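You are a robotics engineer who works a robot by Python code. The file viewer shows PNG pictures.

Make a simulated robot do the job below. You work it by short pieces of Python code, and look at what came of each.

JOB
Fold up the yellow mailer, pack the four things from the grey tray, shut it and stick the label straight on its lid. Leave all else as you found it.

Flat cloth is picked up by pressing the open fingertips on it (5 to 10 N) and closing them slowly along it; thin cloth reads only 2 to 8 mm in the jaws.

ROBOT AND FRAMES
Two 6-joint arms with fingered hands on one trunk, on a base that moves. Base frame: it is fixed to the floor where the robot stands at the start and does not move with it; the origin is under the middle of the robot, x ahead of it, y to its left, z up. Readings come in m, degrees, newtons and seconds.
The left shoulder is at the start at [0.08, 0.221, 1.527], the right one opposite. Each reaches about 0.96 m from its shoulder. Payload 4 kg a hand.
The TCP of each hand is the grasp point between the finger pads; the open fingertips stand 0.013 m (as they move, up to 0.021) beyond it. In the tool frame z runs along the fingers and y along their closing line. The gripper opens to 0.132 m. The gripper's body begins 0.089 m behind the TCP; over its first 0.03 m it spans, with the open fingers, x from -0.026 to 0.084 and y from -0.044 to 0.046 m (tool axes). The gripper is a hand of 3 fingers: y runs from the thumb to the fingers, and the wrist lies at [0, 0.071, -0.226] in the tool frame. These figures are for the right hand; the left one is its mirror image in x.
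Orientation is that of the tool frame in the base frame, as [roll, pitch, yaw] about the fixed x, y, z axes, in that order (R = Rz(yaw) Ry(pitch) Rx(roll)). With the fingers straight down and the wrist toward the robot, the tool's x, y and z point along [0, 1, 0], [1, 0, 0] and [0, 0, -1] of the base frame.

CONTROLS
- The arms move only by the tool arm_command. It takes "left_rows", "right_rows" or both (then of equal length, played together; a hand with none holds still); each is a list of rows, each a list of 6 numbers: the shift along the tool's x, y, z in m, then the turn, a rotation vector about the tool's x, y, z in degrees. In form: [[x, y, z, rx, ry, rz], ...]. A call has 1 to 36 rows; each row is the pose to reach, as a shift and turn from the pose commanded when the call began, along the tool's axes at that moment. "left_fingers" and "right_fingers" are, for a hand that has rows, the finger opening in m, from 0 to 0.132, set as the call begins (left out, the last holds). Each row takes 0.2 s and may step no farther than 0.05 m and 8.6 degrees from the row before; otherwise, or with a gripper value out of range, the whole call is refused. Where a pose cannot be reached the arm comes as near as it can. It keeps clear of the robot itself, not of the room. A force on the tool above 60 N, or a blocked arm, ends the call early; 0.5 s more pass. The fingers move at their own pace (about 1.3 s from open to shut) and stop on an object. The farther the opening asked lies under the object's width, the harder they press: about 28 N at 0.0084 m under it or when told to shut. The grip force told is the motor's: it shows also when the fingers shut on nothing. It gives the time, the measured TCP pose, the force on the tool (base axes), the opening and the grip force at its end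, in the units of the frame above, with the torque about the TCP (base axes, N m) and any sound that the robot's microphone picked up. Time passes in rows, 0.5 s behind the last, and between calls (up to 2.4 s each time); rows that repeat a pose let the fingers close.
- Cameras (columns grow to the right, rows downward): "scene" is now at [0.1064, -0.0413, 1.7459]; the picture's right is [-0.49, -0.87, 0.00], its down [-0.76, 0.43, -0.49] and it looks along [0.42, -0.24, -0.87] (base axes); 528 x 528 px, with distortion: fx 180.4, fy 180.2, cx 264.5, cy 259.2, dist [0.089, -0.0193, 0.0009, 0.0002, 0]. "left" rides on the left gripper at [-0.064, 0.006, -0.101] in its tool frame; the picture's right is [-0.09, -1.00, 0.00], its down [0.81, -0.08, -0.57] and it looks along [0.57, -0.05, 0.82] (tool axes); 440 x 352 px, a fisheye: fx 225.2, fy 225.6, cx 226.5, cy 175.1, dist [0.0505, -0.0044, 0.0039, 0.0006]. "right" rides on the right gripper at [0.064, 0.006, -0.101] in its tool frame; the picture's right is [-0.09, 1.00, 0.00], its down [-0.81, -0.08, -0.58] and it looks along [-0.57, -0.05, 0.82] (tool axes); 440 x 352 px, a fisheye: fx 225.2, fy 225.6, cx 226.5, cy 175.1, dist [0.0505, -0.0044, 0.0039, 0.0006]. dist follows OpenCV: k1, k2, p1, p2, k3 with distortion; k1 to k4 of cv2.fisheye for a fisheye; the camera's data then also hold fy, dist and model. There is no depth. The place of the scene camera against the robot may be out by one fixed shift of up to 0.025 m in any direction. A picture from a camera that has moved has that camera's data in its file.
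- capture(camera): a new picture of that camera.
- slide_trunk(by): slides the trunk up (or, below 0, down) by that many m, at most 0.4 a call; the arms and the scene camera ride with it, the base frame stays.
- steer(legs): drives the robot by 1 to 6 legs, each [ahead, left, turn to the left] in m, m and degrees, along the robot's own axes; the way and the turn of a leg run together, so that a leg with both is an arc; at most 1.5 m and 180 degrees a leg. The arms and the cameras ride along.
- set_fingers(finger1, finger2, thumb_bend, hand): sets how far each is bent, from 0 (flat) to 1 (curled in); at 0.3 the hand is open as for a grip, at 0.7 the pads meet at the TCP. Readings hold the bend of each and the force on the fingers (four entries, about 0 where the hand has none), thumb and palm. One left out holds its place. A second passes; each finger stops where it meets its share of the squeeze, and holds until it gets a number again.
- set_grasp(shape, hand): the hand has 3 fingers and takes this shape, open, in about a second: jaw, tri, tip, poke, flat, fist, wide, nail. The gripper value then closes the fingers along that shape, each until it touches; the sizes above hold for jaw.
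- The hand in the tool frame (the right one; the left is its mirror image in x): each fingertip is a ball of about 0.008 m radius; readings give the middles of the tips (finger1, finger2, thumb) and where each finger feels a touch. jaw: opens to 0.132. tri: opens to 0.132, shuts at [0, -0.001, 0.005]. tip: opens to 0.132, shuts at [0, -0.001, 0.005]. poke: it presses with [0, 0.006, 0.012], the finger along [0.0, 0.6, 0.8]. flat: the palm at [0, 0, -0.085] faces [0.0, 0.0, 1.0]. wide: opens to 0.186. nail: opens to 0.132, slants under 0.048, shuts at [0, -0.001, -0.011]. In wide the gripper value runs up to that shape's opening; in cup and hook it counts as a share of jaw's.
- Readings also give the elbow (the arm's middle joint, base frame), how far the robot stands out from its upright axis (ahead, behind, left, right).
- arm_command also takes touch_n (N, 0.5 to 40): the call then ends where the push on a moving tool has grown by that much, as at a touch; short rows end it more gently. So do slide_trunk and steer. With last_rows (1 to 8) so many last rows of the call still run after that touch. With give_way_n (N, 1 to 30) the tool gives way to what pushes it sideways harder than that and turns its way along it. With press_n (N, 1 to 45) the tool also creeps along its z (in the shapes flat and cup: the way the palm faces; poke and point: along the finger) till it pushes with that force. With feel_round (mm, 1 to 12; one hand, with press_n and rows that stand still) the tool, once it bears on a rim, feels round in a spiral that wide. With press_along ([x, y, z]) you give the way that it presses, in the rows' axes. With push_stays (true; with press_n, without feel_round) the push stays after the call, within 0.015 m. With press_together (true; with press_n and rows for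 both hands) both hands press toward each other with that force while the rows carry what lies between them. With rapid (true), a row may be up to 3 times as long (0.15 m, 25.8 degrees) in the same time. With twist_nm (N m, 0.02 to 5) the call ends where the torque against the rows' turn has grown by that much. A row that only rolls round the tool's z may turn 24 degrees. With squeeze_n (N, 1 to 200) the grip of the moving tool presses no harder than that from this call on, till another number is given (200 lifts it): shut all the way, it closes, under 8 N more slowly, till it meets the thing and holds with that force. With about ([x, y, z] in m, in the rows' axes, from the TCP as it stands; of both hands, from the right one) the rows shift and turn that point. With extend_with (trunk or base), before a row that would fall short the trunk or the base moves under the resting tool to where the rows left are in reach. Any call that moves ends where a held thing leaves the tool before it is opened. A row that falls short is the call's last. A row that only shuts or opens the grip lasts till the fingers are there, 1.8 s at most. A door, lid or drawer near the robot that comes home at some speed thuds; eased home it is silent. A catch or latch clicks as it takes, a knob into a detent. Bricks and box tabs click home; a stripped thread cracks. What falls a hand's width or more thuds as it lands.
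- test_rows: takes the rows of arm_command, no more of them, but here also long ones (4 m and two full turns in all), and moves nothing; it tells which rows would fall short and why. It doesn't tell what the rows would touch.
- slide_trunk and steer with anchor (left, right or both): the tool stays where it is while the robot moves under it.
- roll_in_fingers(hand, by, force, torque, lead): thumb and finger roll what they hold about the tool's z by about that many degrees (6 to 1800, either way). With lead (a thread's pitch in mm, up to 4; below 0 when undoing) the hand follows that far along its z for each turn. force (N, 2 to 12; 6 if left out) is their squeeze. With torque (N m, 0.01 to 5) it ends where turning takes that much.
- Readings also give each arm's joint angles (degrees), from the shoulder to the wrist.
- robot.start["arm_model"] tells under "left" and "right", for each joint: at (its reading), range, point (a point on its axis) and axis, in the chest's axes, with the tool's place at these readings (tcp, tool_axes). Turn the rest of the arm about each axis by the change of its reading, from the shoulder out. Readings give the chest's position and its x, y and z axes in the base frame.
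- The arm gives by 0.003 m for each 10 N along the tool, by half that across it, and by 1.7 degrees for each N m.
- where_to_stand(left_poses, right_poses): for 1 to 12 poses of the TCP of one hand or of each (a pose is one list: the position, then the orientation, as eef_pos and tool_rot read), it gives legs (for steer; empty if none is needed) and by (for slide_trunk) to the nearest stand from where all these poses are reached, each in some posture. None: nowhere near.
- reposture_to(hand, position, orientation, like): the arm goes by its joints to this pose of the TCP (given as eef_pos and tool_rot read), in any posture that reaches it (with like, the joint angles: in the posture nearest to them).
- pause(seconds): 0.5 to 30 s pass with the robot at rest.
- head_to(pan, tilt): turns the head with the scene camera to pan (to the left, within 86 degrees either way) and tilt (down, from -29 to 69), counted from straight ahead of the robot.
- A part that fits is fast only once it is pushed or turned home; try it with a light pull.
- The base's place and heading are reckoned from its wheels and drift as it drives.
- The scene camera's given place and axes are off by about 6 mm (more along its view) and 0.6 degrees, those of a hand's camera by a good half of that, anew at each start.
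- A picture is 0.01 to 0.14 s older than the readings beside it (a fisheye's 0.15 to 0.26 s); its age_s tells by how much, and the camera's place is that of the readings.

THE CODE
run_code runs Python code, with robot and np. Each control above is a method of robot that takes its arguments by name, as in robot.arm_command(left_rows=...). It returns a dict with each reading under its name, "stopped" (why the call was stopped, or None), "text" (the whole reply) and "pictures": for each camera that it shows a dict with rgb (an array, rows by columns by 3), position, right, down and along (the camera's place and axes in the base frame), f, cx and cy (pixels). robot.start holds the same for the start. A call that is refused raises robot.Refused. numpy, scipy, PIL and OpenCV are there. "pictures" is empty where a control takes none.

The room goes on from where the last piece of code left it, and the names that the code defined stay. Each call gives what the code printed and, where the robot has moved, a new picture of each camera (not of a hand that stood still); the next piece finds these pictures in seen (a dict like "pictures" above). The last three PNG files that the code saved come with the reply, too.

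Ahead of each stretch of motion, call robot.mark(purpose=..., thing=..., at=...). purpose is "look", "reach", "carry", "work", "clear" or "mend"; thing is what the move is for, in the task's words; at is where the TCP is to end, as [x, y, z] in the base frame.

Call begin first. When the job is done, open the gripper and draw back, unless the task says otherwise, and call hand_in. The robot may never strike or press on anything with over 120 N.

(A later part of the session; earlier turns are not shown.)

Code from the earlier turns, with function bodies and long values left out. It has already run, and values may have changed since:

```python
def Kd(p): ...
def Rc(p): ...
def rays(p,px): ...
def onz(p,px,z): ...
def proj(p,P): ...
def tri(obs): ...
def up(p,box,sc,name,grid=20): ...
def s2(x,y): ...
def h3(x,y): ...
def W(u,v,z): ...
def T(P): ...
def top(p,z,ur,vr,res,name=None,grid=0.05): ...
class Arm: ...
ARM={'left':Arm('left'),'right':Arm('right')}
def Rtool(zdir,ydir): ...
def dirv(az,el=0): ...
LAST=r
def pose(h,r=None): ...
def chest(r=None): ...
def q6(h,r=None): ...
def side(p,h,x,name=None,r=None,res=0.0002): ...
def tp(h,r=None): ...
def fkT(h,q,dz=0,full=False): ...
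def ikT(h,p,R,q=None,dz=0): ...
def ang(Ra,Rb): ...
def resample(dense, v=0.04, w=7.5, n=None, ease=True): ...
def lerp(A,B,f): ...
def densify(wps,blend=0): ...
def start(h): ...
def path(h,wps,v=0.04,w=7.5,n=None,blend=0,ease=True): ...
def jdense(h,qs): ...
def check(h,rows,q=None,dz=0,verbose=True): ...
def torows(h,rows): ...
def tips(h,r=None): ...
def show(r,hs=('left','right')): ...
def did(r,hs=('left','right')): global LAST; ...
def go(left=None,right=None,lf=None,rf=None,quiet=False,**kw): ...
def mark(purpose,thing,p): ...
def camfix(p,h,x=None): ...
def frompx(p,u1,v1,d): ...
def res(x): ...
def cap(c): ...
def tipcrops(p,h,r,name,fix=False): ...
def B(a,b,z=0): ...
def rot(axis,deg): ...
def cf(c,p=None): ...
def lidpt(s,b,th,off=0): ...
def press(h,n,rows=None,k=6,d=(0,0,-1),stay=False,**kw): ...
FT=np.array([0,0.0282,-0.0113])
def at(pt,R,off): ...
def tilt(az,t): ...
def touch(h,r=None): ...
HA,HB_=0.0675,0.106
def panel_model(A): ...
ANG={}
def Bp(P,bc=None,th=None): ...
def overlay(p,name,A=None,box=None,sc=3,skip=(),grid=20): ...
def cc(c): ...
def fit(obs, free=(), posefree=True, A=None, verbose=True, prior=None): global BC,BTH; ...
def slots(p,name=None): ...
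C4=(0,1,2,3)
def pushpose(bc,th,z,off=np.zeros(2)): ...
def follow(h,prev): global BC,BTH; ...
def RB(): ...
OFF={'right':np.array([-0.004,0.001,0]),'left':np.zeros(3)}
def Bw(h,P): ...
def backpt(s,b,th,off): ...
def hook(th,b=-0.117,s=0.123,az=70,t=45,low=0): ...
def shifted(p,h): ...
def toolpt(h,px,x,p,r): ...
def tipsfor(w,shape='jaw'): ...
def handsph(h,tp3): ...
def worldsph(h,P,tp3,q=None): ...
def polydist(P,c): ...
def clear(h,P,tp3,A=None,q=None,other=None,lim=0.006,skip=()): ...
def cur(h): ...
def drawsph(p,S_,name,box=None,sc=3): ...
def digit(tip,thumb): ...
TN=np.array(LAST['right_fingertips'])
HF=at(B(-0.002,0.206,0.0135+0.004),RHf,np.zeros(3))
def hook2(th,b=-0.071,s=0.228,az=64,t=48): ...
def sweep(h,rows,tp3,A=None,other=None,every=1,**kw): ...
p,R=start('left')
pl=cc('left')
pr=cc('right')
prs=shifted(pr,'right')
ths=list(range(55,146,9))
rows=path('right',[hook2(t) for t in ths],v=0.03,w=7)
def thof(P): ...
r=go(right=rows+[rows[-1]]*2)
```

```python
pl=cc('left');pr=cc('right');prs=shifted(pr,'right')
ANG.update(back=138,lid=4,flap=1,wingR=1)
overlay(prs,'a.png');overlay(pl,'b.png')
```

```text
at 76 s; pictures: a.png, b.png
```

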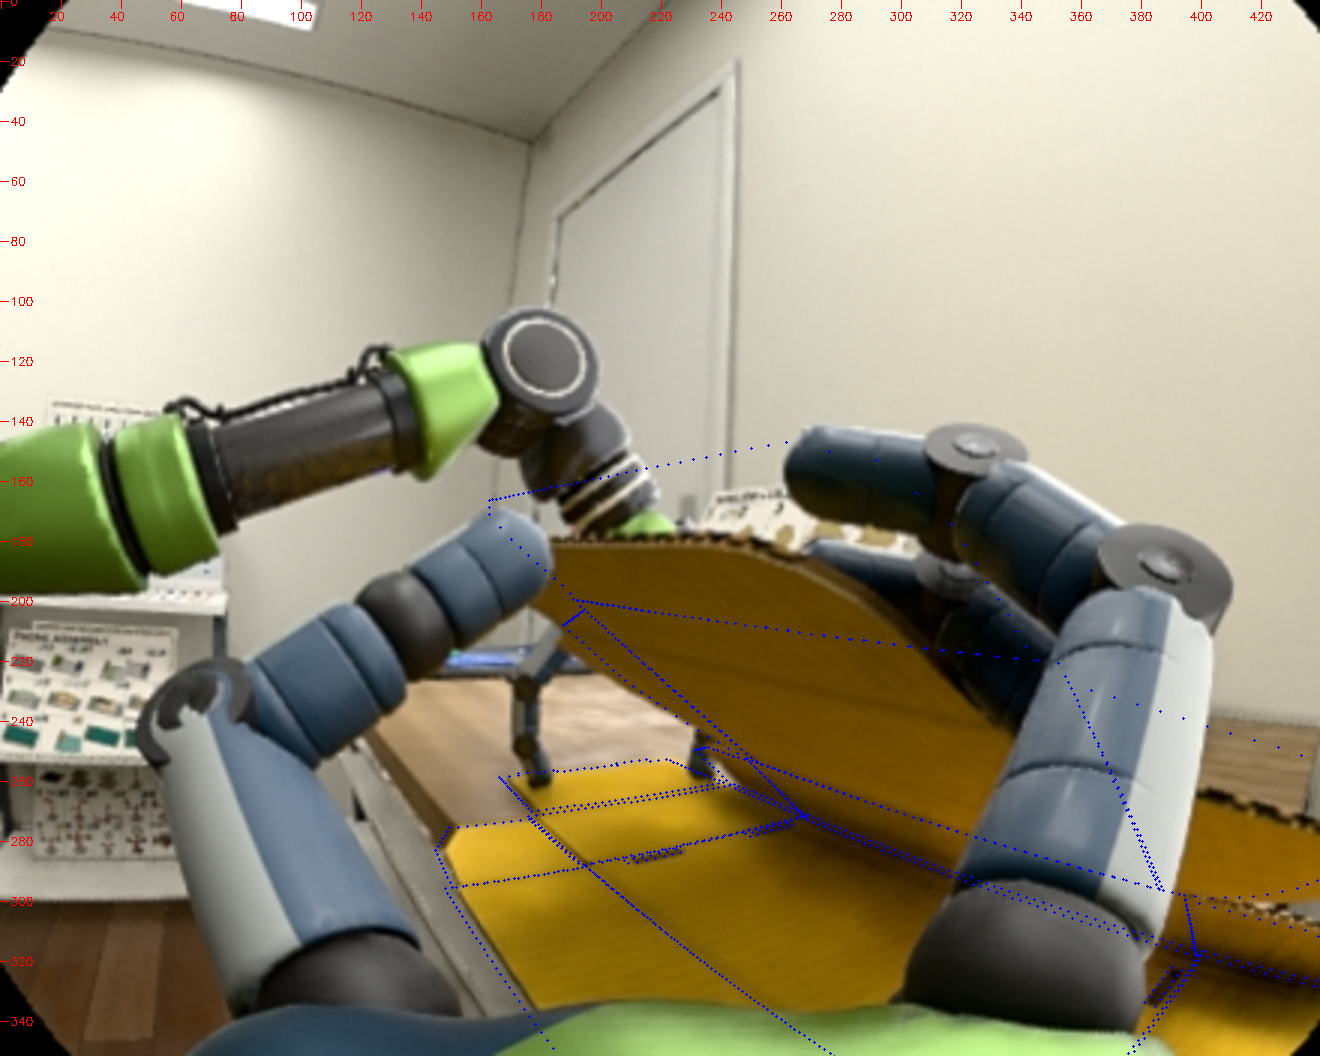

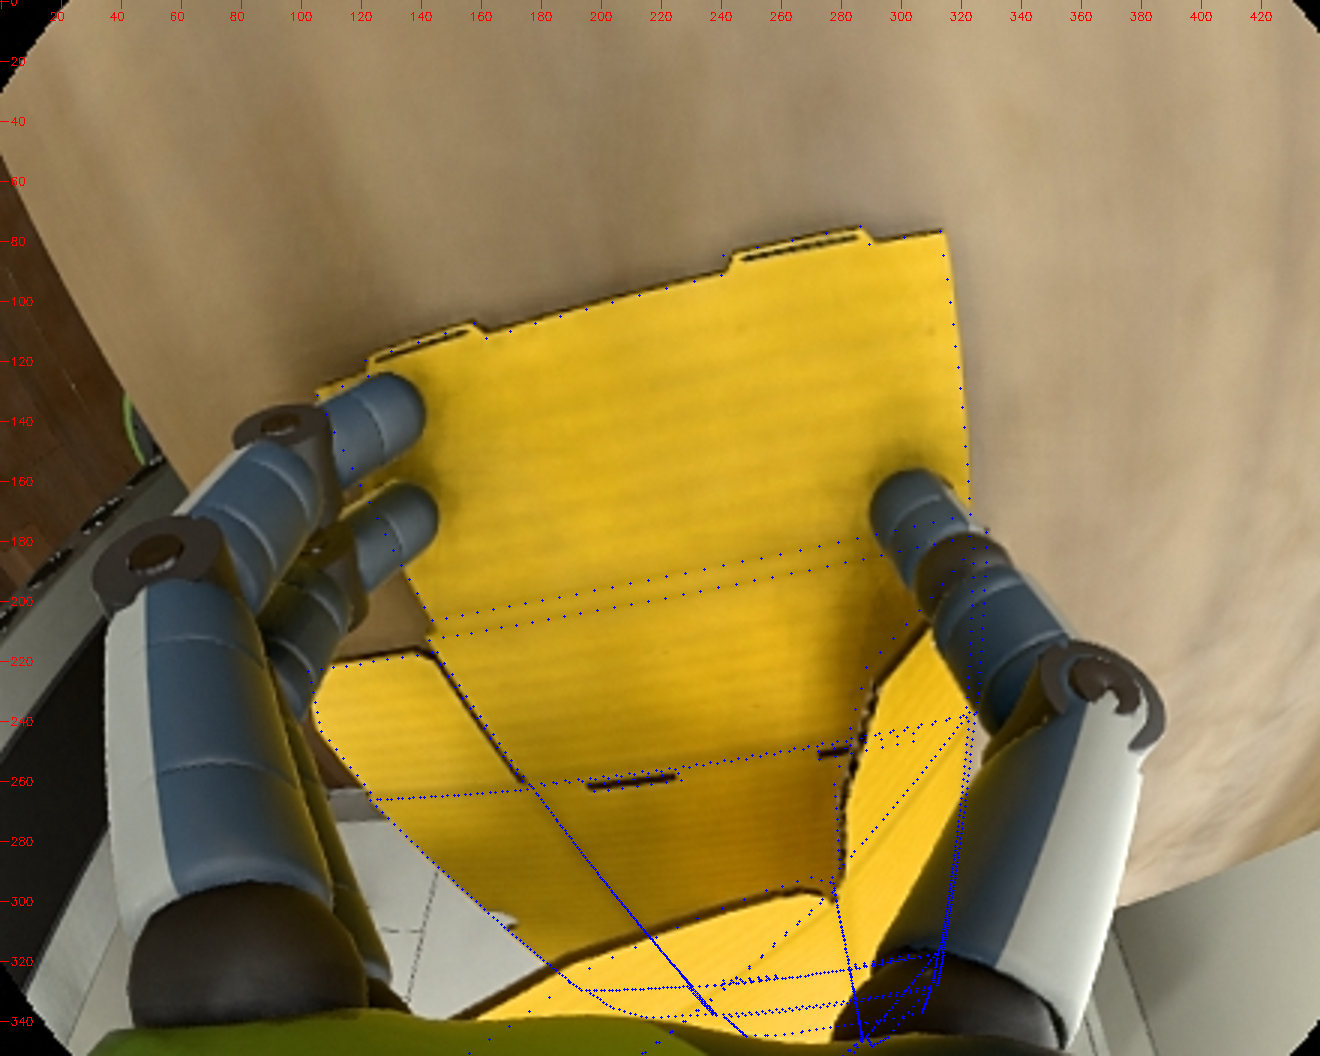

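```python
fit([(pl,'bearL',4,h3(842,868)),(pl,'wingL',0,h3(834,899)),(pl,'wingL',5,h3(570,955)),(prs,'flap',4,h3(750,541)),(prs,'flap',5,h3(480,543)),(prs,'lid',2,h3(1030,735))],free=('back','lid','flap'),posefree=False)
overlay(prs,'a.png');overlay(pl,'b.png',box=(140,190,360,352),sc=6)
```

```text
BC [ 0.6163 -0.0856] th -2.74 {'back': 136.2, 'lid': 13.0, 'wingR': 1, 'flap': -3.4} res [ 1.2  1.7  1.4 -0.9  3.  -2.9 -4.5 -4.1 -6.5 -1.1  1.6  0.4]
at 76 s; pictures: a.png, b.png
```

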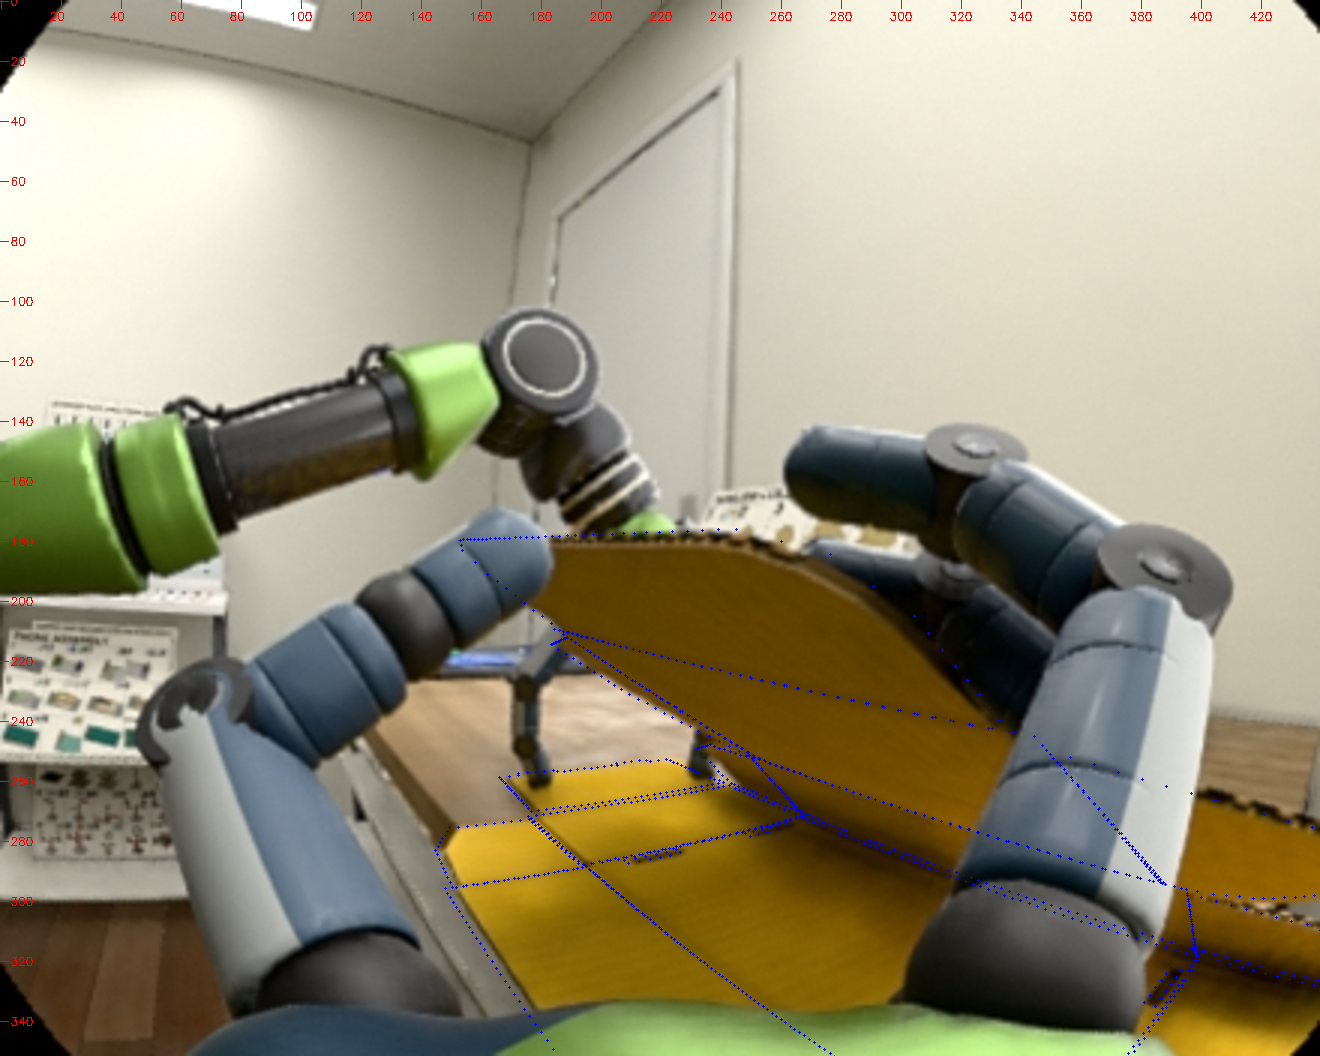

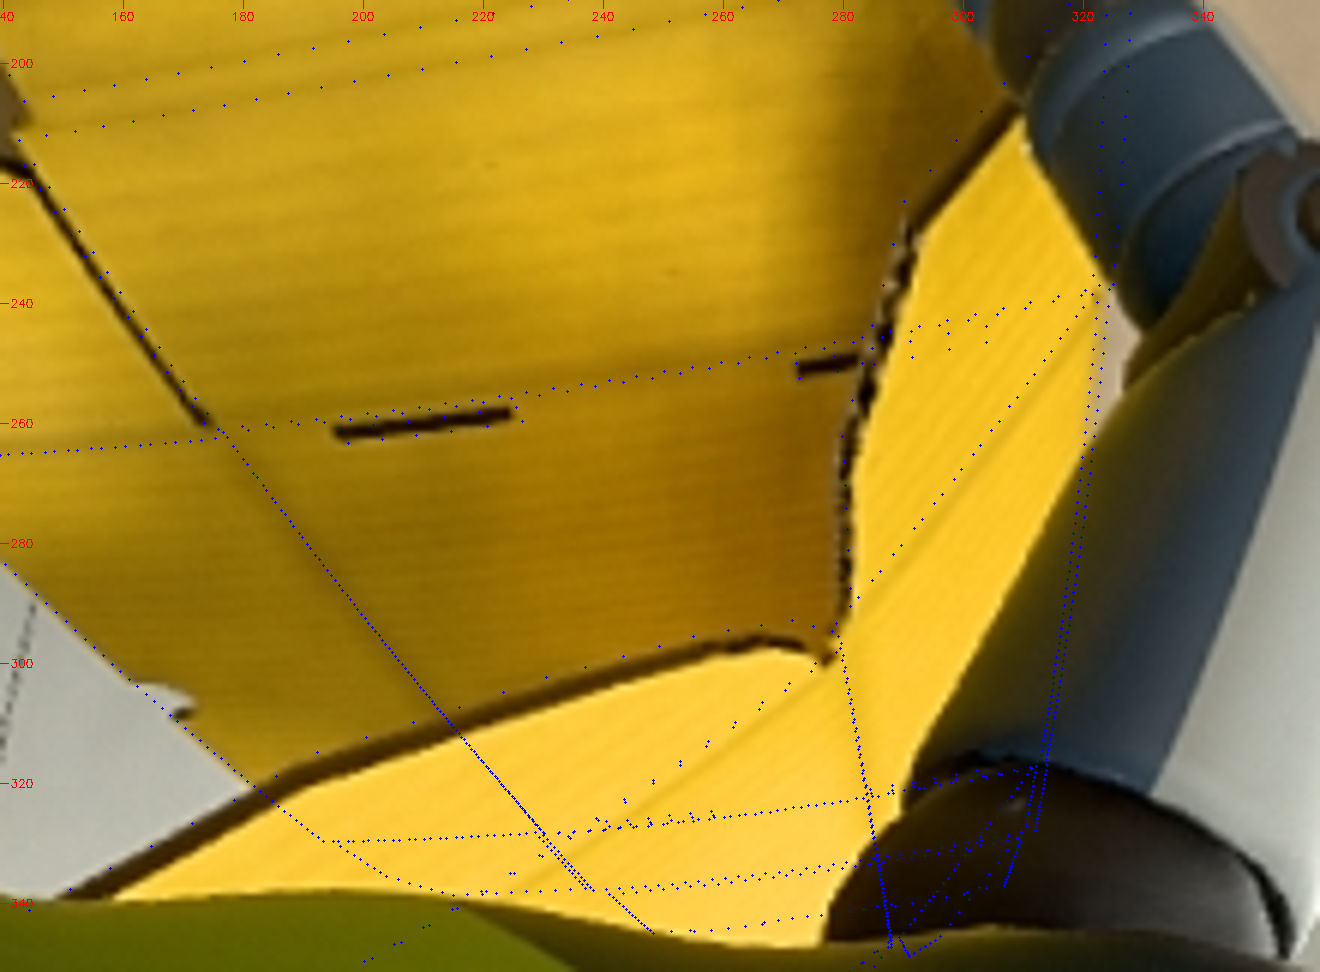

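```python
rows=path('right',[hook2(139)],v=0.02)
r=go(right=rows+[rows[-1]]*2); print(touch('right'),r.get('right_mean force'))
```

```text
t 77.3 stopped: None
  > right joints allow a turn about the tool's z of: [80.0, -120.0]
  right p [ 0.4987 -0.1265  0.9649] z [0.5  0.64 0.58] y [ 0.76 -0.64  0.05] F [0.9 0.1 0.9] w 0.0394 ff [0.0, 0.4, 0.0, 0.0, 0.0, 0.0] q [   3.  -10.   90.  113. -104.  -31.]
     tips [[0.5104, -0.1565, 0.9698], [0.52, -0.1458, 0.9506], [0.4706, -0.1159, 0.9567]]
[None, ([0.5239, -0.1725, 0.9341], [-0.016, 0.0474, -0.0346]), None] [0.24, -0.27, 0.83]
at 77 s; pictures: scene, right
```

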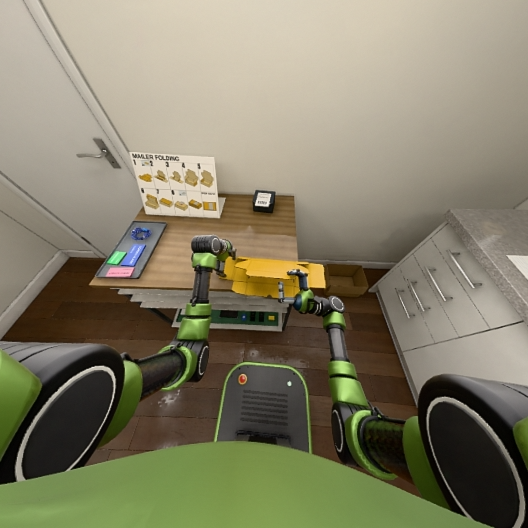

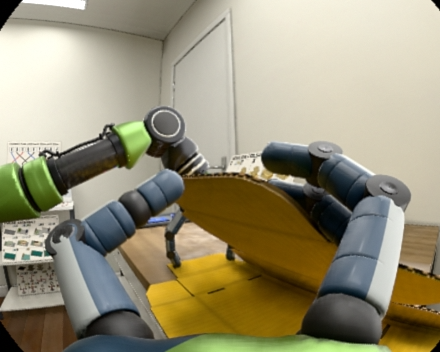

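```python
pl=cc('left');pr=cc('right');prs=shifted(pr,'right')
overlay(pl,'b.png',box=(140,190,360,352),sc=6)
```

```text
at 77 s; pictures: b.png
```

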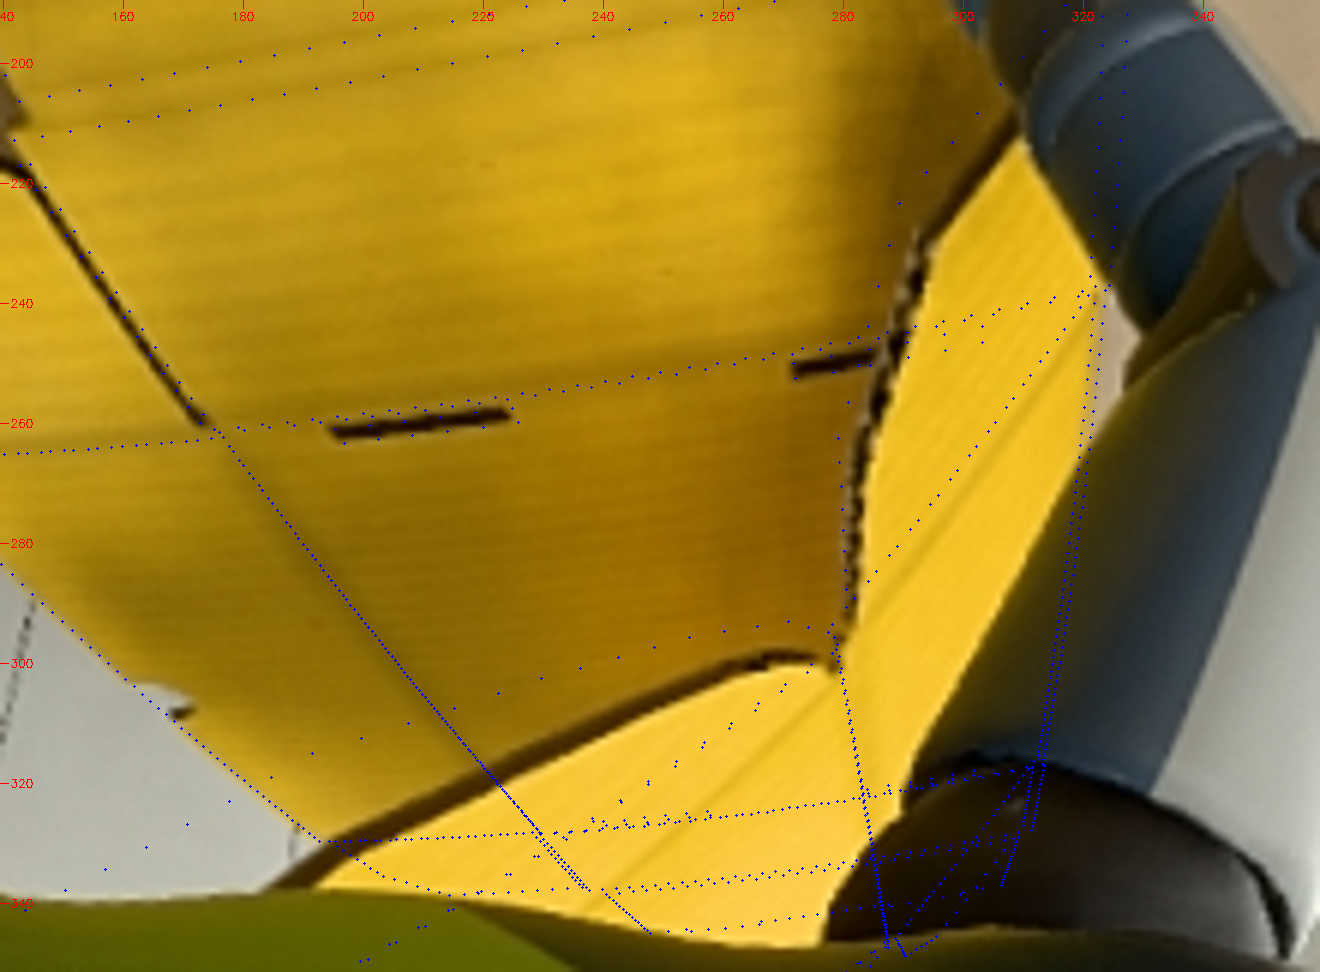

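```python
rows=path('right',[hook2(t) for t in range(132,75,-8)],v=0.035,w=7.5)
mark('clear','back wall of the yellow mailer',rows[-1][0])
r=go(right=rows+[rows[-1]]*1); print(touch('right'),r.get('right_mean force'))
```

```text
t 79.7 stopped: None
  > right joints allow a turn about the tool's z of: [90.0, -230.0]
  right p [ 0.7374 -0.1363  1.0338] z [0.77 0.63 0.03] y [ 0.54 -0.63 -0.57] F [-0.7 -0.6 -0.7] w 0.0395 ff [0.1, 0.0, 0.0, 0.1, 0.0, 0.0] q [  2.  13.  88. 111. -75.  33.]
     tips [[0.7486, -0.1662, 1.0271], [0.7407, -0.1546, 1.0077], [0.7126, -0.1261, 1.0498]]
[] None
at 80 s; pictures: scene, right
```

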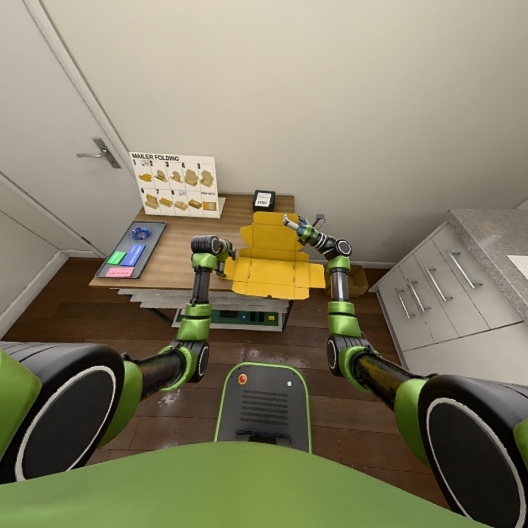

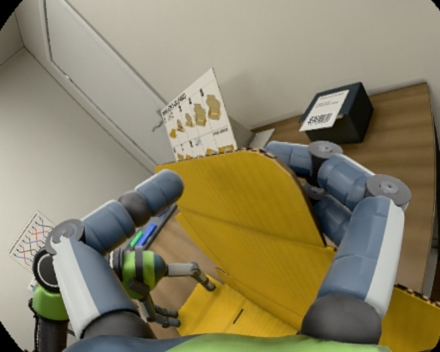

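```python
pl=cc('left');pr=cc('right');prs=shifted(pr,'right')
ANG.update(back=77,lid=2,flap=0,wingR=1)
overlay(prs,'a.png');overlay(pl,'b.png',box=(220,150,440,352),sc=5)
```

```text
at 80 s; pictures: a.png, b.png
```

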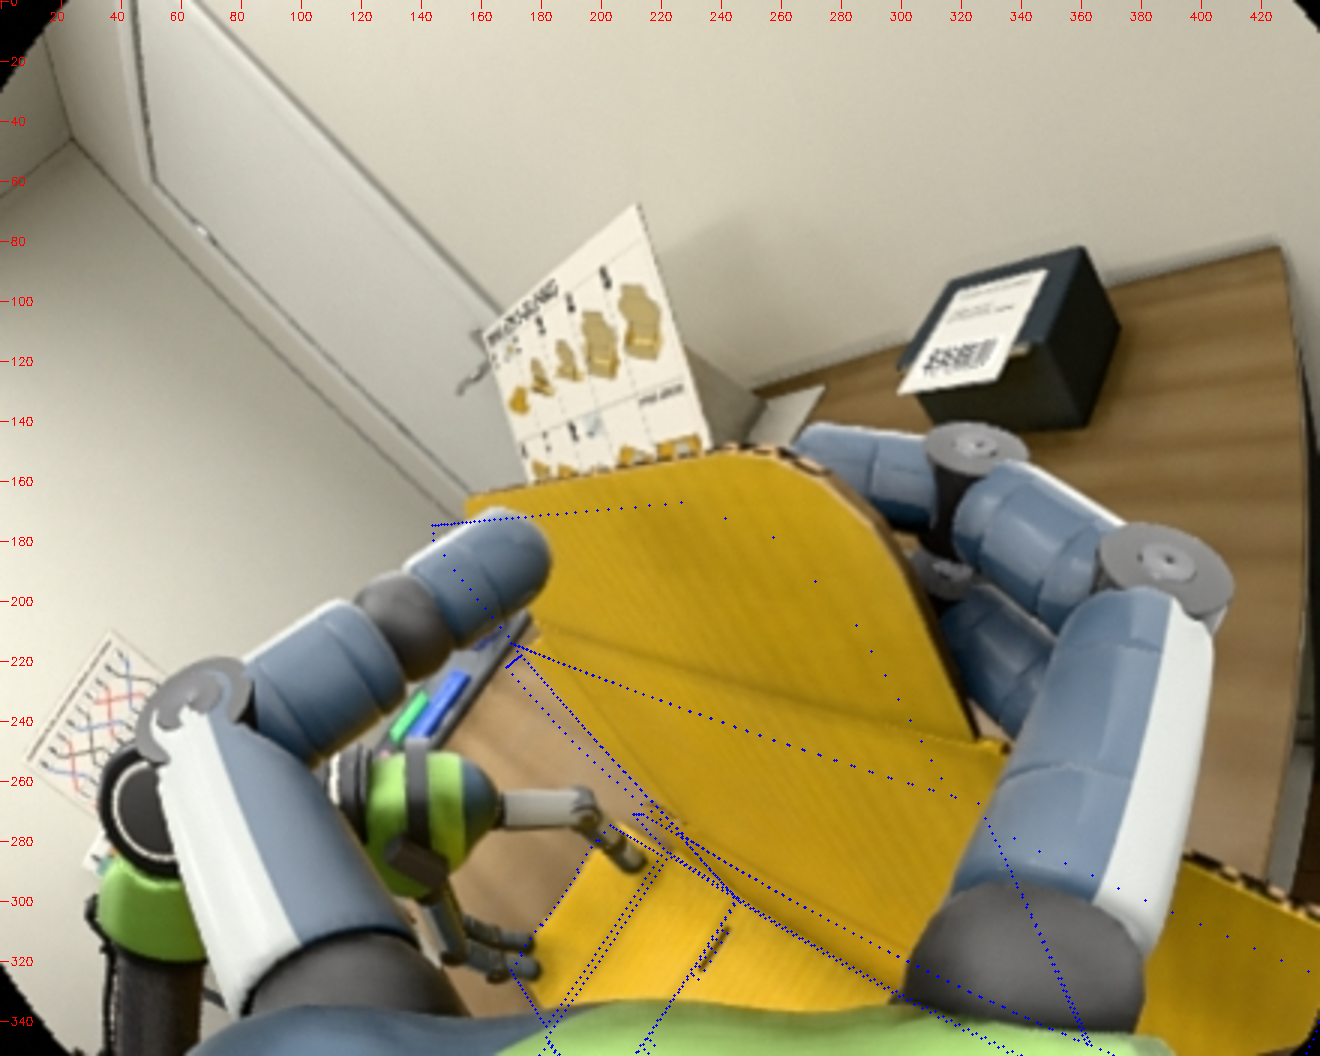

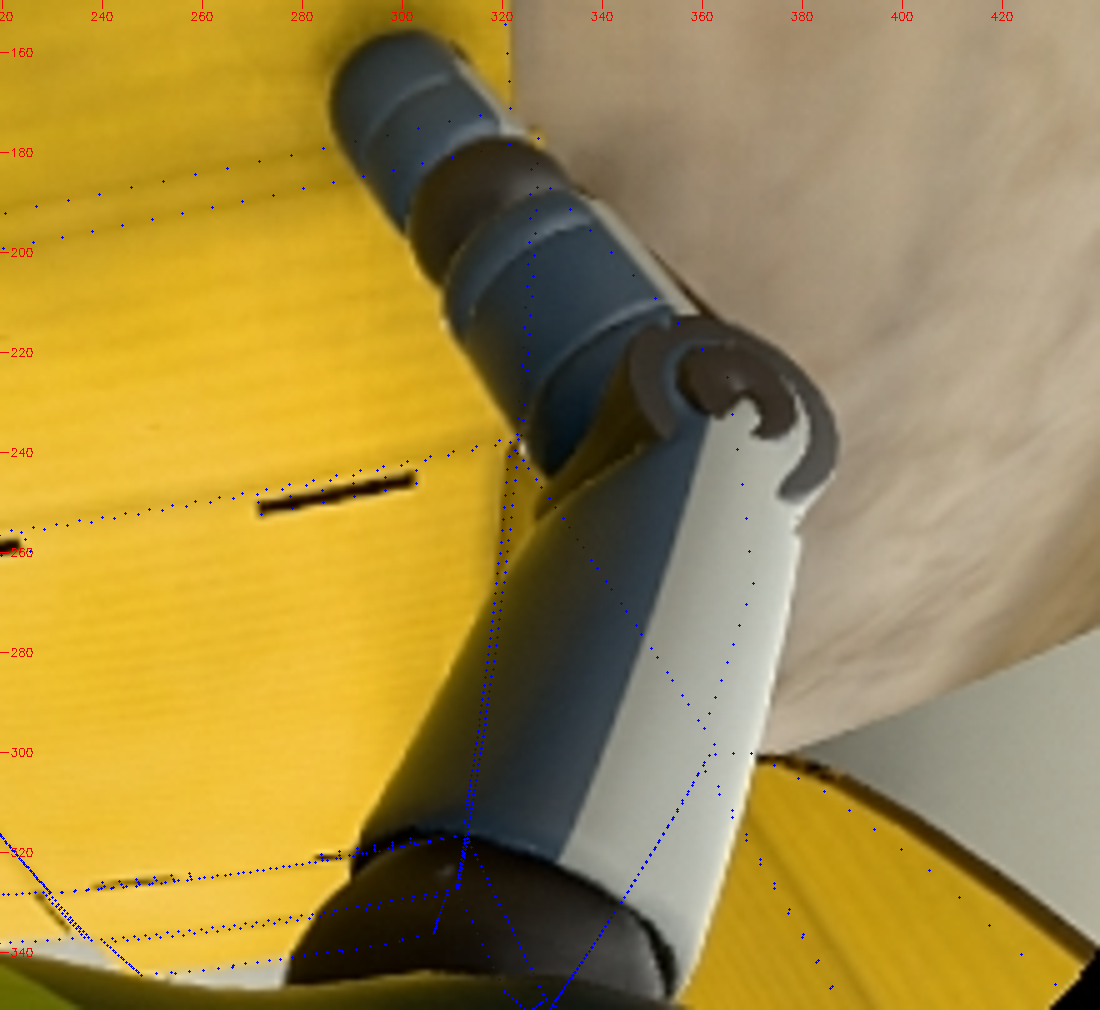

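```python
def frontpose(th,b=-0.065,r=0.052):
    t=np.radians(th); off=0.0105
    c=np.array([-HA-r*np.cos(t)-off*np.sin(t),b,-0.00125+r*np.sin(t)-off*np.cos(t)])
    pit=np.interp(th,[0,60,135],[15,25,45]); R=RB()@Rtool(dirv(10,-pit),dirv(-80))
    n=RB()@np.array([np.sin(t),0,np.cos(t)]); T3=tipsfor(0.004)@R.T
    sup=(T3@n).max(); m=T3.mean(0); return (Bw('right',c)-m-n*(sup-m@n),R)
def earpose(b,s=-1,t=45,hgt=0.034):
    R=RB()@Rtool([0,-s*np.sin(np.radians(t)),-np.cos(np.radians(t))],[1,0,0]); return at(Bw('right' if s<0 else 'left',[0,s*b,hgt]),R,[0,0,0.003])
def sidepose(o,hg,rotu,s=-1,az=60):
    # thumb tip o outside the side crease, hg above it
    R=RB()@rot([s,0,0],rotu)@Rtool(dirv(-s*az),[0,0,-1]); return at(Bw('right' if s<0 else 'left',[0,s*(0.107+o),hg]),R,[0,-0.038,0.004])
HB2=at(B(0.004,0.055,0.0135),RB()@Rtool([0,0,-1],[0,1,0]),np.zeros(3))
ops=dict(front=[frontpose(t) for t in (0,45,90,135)],ears=[earpose(b) for b in (0.15,0.075)],side=[sidepose(0.116,-0.009,15),sidepose(0.088,0.076,15),sidepose(0.009,0.116,10),sidepose(-0.05,0.075,60),sidepose(-0.016,0.025,90)])
seeds=dict(front=[20,-20,100,60,-40,60],ears=[0,20,60,60,-100,-20],side=[10,20,60,100,-80,50])
def feas(h,P,q,du,dv,dz):
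    q,e=ikT(h,P[0]-[du,dv,0],P[1],q,dz); return q,(ARM[h].margin(q) if e<1e-3 else -99)
for du in (0,0.05):
 for dv in (0,-0.1,-0.2):
  for dz in (0.15,0.08,0,-0.08):
    s=''
    for k,L in ops.items():
        q=np.array(seeds[k],float);m=[]
        for P in L:
            q2,mm=feas('right',P,q,du,dv,dz); m.append(int(mm))
            if mm>-99:q=q2
        s+=' %s %s'%(k,m)
    print(du,dv,dz,s,'hold',int(feas('left',HB2,q6('left'),du,dv,dz)[1]))
print(ops['side'][-1][1].round(2))
```

```text
0 0 0.15  front [30, 40, 43, 50] ears [-99, 1] side [-99, -99, 10, 46, 53] hold 36
0 0 0.08  front [39, 35, 34, 37] ears [-99, -99] side [-99, 9, 21, 43, 43] hold 26
0 0 0  front [33, 27, 20, 24] ears [-99, -99] side [6, 17, 29, 36, 32] hold 16
0 0 -0.08  front [25, 13, 8, 14] ears [-99, -99] side [13, 23, 36, 26, 22] hold 7
0 -0.1 0.15  front [-99, 6, 49, 54] ears [2, 8] side [-99, -99, 22, 62, 58] hold 27
0 -0.1 0.08  front [-99, 43, 38, 42] ears [-99, -99] side [-99, 22, 33, 49, 46] hold 18
0 -0.1 0  front [16, -99, -99, -99] ears [-99, -99] side [18, 29, 37, 36, 35] hold 8
0 -0.1 -0.08  front [30, 19, 14, 20] ears [-99, -99] side [25, 36, 41, 26, 26] hold 0
0 -0.2 0.15  front [-99, 45, -99, -99] ears [10, -99] side [-99, 17, 22, 68, 66] hold 20
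0 -0.2 0.08  front [44, 40, -99, -99] ears [-99, 6] side [-99, 34, 25, 54, 53] hold 11
0 -0.2 0  front [44, 10, -99, -99] ears [-99, -99] side [30, 40, 30, 41, 42] hold 1
0 -0.2 -0.08  front [31, 28, 24, 29] ears [-99, -99] side [39, 45, 37, 32, 33] hold -99
0.05 0 0.15  front [14, 34, 36, 44] ears [-99, -99] side [-99, -99, 11, 45, 48] hold 34
0.05 0 0.08  front [26, 29, 30, 31] ears [-99, -99] side [-99, 7, 19, 41, 36] hold 25
0.05 0 0  front [27, 24, 16, 18] ears [-99, -99] side [3, 14, 27, 28, 24] hold 15
0.05 0 -0.08  front [22, 10, 3, 7] ears [-99, -99] side [10, 20, 34, 18, 15] hold 5
0.05 -0.1 0.15  front [-99, -99, 44, 49] ears [-99, 2] side [-99, 12, 24, 55, 51] hold 25
0.05 -0.1 0.08  front [-99, 39, -99, -99] ears [-99, -99] side [5, 20, 33, 42, 39] hold 16
0.05 -0.1 0  front [37, 11, -99, -99] ears [-99, -99] side [16, 27, 37, 29, 27] hold 6
0.05 -0.1 -0.08  front [22, 16, 9, 13] ears [-99, -99] side [23, 33, 38, 19, 18] hold -99
0.05 -0.2 0.15  front [-99, 36, 8, -99] ears [5, 12] side [-99, 24, 21, 60, 58] hold 17
0.05 -0.2 0.08  front [34, 36, -99, -99] ears [-99, 3] side [18, 35, 24, 47, 46] hold 8
0.05 -0.2 0  front [34, 28, -99, -99] ears [-99, -99] side [30, 40, 29, 34, 35] hold -99
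0.05 -0.2 -0.08  front [14, 25, 20, 23] ears [-99, -99] side [38, 42, 36, 24, 26] hold -99
[[ 0.87 -0.05  0.5 ]
 [-0.04 -1.   -0.02]
 [ 0.5  -0.   -0.87]]
at 80 s; pictures: none, as the robot has not moved
```

```python
ANG.update(back=74,lid=0,flap=0,wingR=0)
H=hook2(72.5,b=-0.08); H2=hook2(72.5,b=-0.15,s=0.232); H3=(H2[0]+[-0.05,-0.03,-0.005],H2[1])
rr=path('right',[H,H2,H3],v=0.03,blend=2)
p,R=start('left')
rl=path('left',[(p+[0,0,0.025],R),(p+[0,-0.02,0.04],rot([0,0,1],-15)@R)],blend=2,n=len(rr))
sweep('right',rr,TN,lim=0.002);sweep('left',rl,tipsfor(0.083),lim=0.003)
mark('clear','tuck flap and side flap of the yellow mailer',H3[0])
r=go(rl,rr)
r=did(robot.set_grasp(shape='jaw',hand='right'),['right'])
```

```text
right rows 6 err 0.0000 margin 29 jump 4 q end [ 17.  10.  93. 112. -86.  42.]
left rows 6 err 0.0000 margin 13 jump 3 q end [  1.  10. 108.  23. -85. 148.]
t 80.7 stopped: stopped in row 4 (left hand): the held thing left the tool; the commanded pose is now the measured one
  > left joints allow a turn about the tool's z of: [70.0, -10.0]
  > right joints allow a turn about the tool's z of: [100.0, -230.0]
  > stopped in row 4 (left hand): the held thing left the tool; the commanded pose is now the measured one
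  left p [0.6263 0.12   0.8273] z [-0. -0. -1.] y [-0.91  0.41  0.  ] F [0.4 0.8 0.2] w 0.082 ff [0.1, 0.0, 0.0, 0.0, 0.0, 0.0] q [  2.   7. 108.  16. -78. 158.]
     tips [[0.5865, 0.151, 0.8229], [0.5767, 0.129, 0.8224], [0.6716, 0.0996, 0.8233]]
  right p [ 0.7512 -0.1624  1.0312] z [ 0.77  0.63 -0.  ] y [ 0.51 -0.63 -0.59] F [1.  0.1 0.8] w 0.0395 ff [0.0, 0.4, 0.0, 0.0, 0.0, 0.1] q [  5.  15.  87. 110. -77.  37.]
     tips [[0.7621, -0.1923, 1.0241], [0.7534, -0.1807, 1.005], [0.7271, -0.1522, 1.0482]]
t 81.7 stopped: None
  right p [ 0.7505 -0.1621  1.0307] z [ 0.77  0.64 -0.  ] y [ 0.51 -0.62 -0.59] F [ 0.4 -0.6  0.2] w 0.1302 ff [0.1, 0.1, 0.0, 0.0, 0.1, 0.0] q [  5.  15.  87. 110. -77.  37.]
     tips [[0.7958, -0.2077, 0.9987], [0.7867, -0.1976, 0.9795], [0.716, -0.1131, 1.0742]]
at 82 s; pictures: scene, right, left
```

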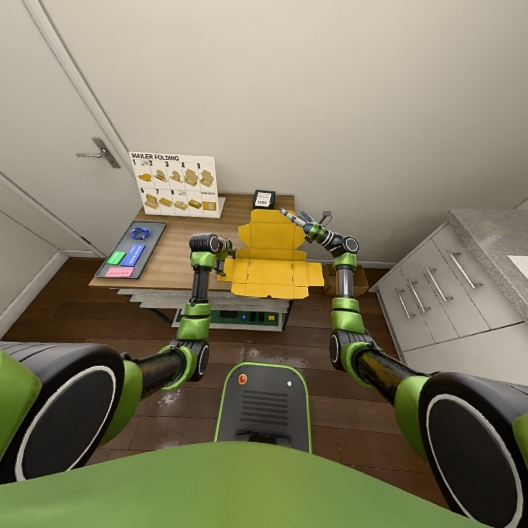

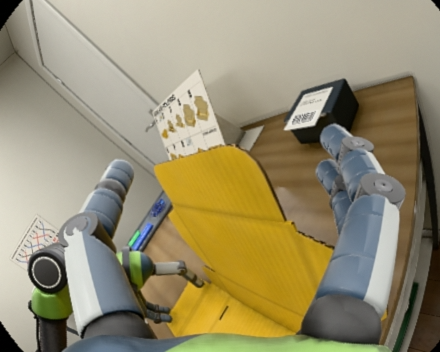

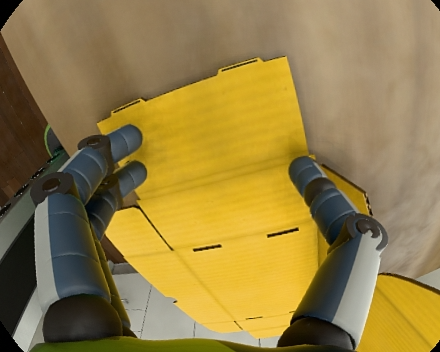

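```python
pl=cc('left');pr=cc('right');prs=shifted(pr,'right')
overlay(prs,'a.png');overlay(pl,'b.png')
```

```text
at 82 s; pictures: a.png, b.png
```

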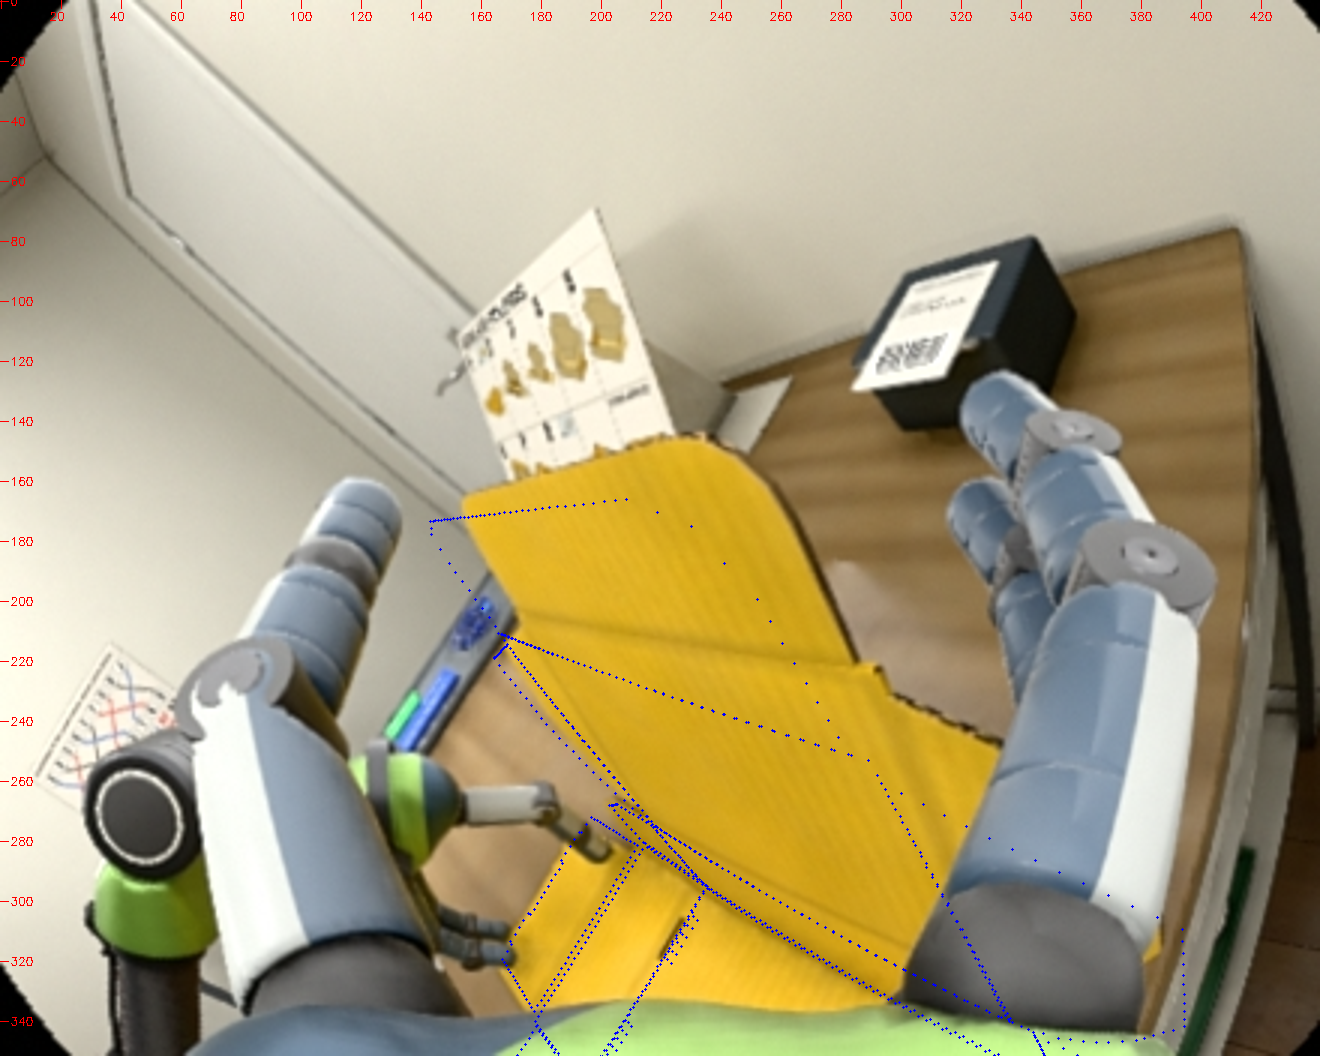

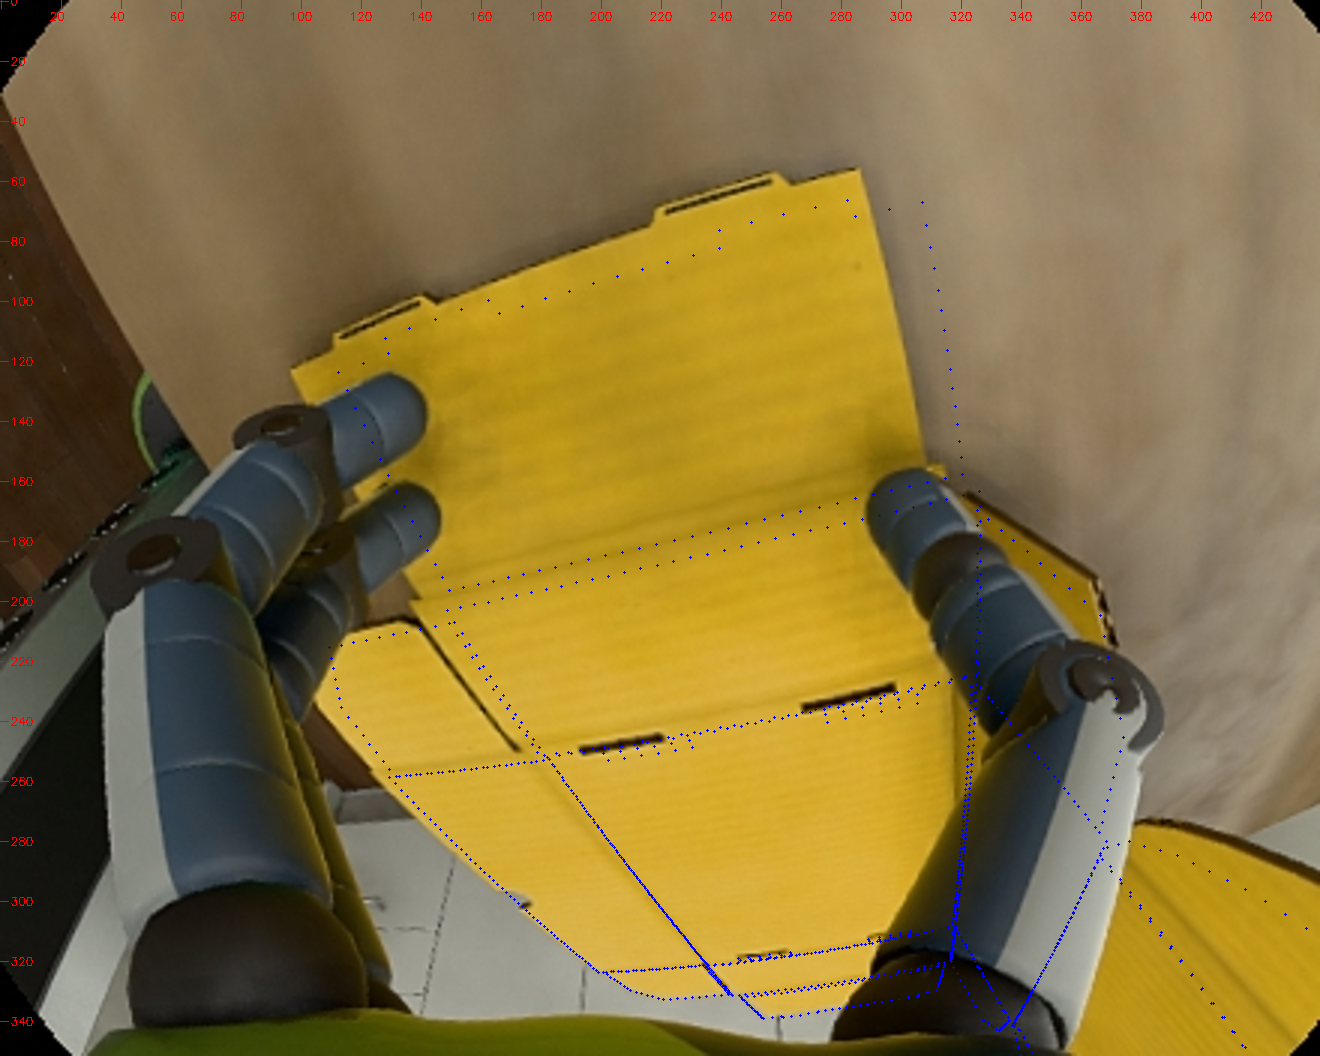

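```python
fit([(pl,'inL',1,h3(859,168)),(pl,'inL',10,h3(291,370)),(pl,'slotL1',C4,h3(849,697)),(pl,'slotL-1',C4,h3(622,744)),(pl,'outL',2,h3(410,601)),(pl,'bearL',2,h3(1093,582)),(prs,'lid',2,h3(879,664)),(prs,'lid',3,h3(520,622)),(prs,'flap',4,h3(690,440))],free=('back','lid'))
_go=go
class Halt(Exception): pass
def go(left=None,right=None,lf=None,rf=None,ok=False,**kw):
    r=_go(left,right,lf,rf,**kw)
    if r['stopped'] and not ok: raise Halt(r['stopped'])
    return r
def frontpose(th,b=-0.062,r=0.052,extra=0):
    t=np.radians(th); off=0.0095+extra
    c=np.array([-HA-r*np.cos(t)-off*np.sin(t),b,-0.00125+r*np.sin(t)-off*np.cos(t)])
    pit=np.interp(th,[0,60,135],[12,25,45]); R=RB()@Rtool(dirv(12,-pit),dirv(-78))
    n=RB()@np.array([np.sin(t),0,np.cos(t)]); T3=tipsfor(0.004)@R.T
    sup=(T3@n).max(); m=T3.mean(0); return (Bw('right',c)-m-n*(sup-m@n),R)
TC=tipsfor(0.004)
HB2=at(B(0.004,0.056,0.0135+0.005),RB()@Rtool([0,0,-1],[0,1,0]),np.zeros(3)); TH=tipsfor(0.05)
p,R=start('left')
rl=path('left',[(p+[-0.005,-0.01,0.025],R),(HB2[0]+[-0.01,0.02,0.03],lerp((p,R),HB2,.9)[1]),HB2],blend=4)
QL=sweep('left',rl,TH,lim=0.004)
p,R=start('right'); F0=frontpose(0,extra=0.006); Fa=(F0[0]+[-0.03,-0.005,0],F0[1])
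rr=path('right',[(p+[-0.035,-0.07,-0.005],R),(np.array([0.56,-0.24,0.93]),lerp((p,R),F0,.7)[1]),(Fa[0]+[-0.005,-0.01,0.045],F0[1]),Fa,F0],blend=5)
sweep('right',rr,tipsfor(0.1),lim=0.004) ; print('closed');sweep('right',rr[6:],TC,lim=0.004)
oth=worldsph('left',HB2,TH,QL[-1]); q=check('right',rr)[2][-1]
for t in range(0,136,15):
    P=frontpose(t); q,e=ikT('right',*P,q); A=dict(ANG,front=t); print(t,q.round(),round(e,4),clear('right',P,TC,A,q,oth,lim=0.003),clear('left',(HB2[0]-[0,0,0.005],HB2[1]),TH,A,QL[-1],skip=('base','table')))
print(robot.test_rows(right_rows=torows('right',rr))['text'])
```

```text
BC [ 0.6142 -0.0787] th -0.74 {'back': 66.3, 'lid': 2.3, 'wingR': 0, 'flap': 0} res [-0.5 -0.3  0.2  0.1  0.2 -0.   0.6 -0.1  0.9  1.1 -1.4 -2.3  1.1  2.4 -0.6 -2.9 -0.5 -1.5]
left rows 11 err 0.0000 margin 12 jump 6 q end [-11.  17.  94.  40. -99. 112.]
right rows 14 err 0.0000 margin 28 jump 13 q end [-19. -31. 102. 101. -35. -12.]
    13 {'f1m-fearR': 2, 'f1t-table': 3}
closed
right rows 8 err 0.0000 margin 28 jump 34 q end [-19. -31. 102. 101. -35. -12.]
    7 {'f1m-front': 2}
right rows 14 err 0.0000 margin 28 jump 13 q end [-19. -31. 102. 101. -35. -12.]
0 [-19. -31. 104. 100. -35. -10.] 0.0 {'f1m-front': -4, 'f1t-front': 2} {}
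15 [-19. -33. 109.  90. -34.   2.] 0.0 {'f1m-front': 0, 'f1t-front': 2} {}
30 [-19. -34. 114.  79. -35.  16.] 0.0 {'f1m-front': 1, 'f1t-front': 2} {}
45 [-19. -33. 119.  69. -38.  28.] 0.0 {'f1m-front': 2, 'f1t-front': 2} {}
60 [-18. -32. 122.  61. -42.  39.] 0.0 {'f1m-front': 2, 'f1t-front': 2} {}
75 [-16. -29. 125.  54. -48.  50.] 0.0 {'f1m-front': 3, 'f1t-front': 2} {}
90 [-15. -25. 126.  49. -55.  58.] 0.0 {'f1t-front': 2} {}
105 [-14. -21. 126.  46. -61.  64.] 0.0 {'f1t-front': 2} {}
120 [-13. -17. 124.  44. -66.  69.] 0.0 {'f1t-front': 2} {}
135 [-13. -12. 121.  43. -71.  72.] 0.0 {'f1t-front': 2, 'f2t-front': 2} {'f1m-front': 4, 'f1m-fearL': 6}
every row is in reach
right fingertips at the last pose, as now bent (base frame): [[0.409, -0.362, 0.786], [0.405, -0.361, 0.762], [0.428, -0.218, 0.774]]
at 82 s; pictures: scene
```

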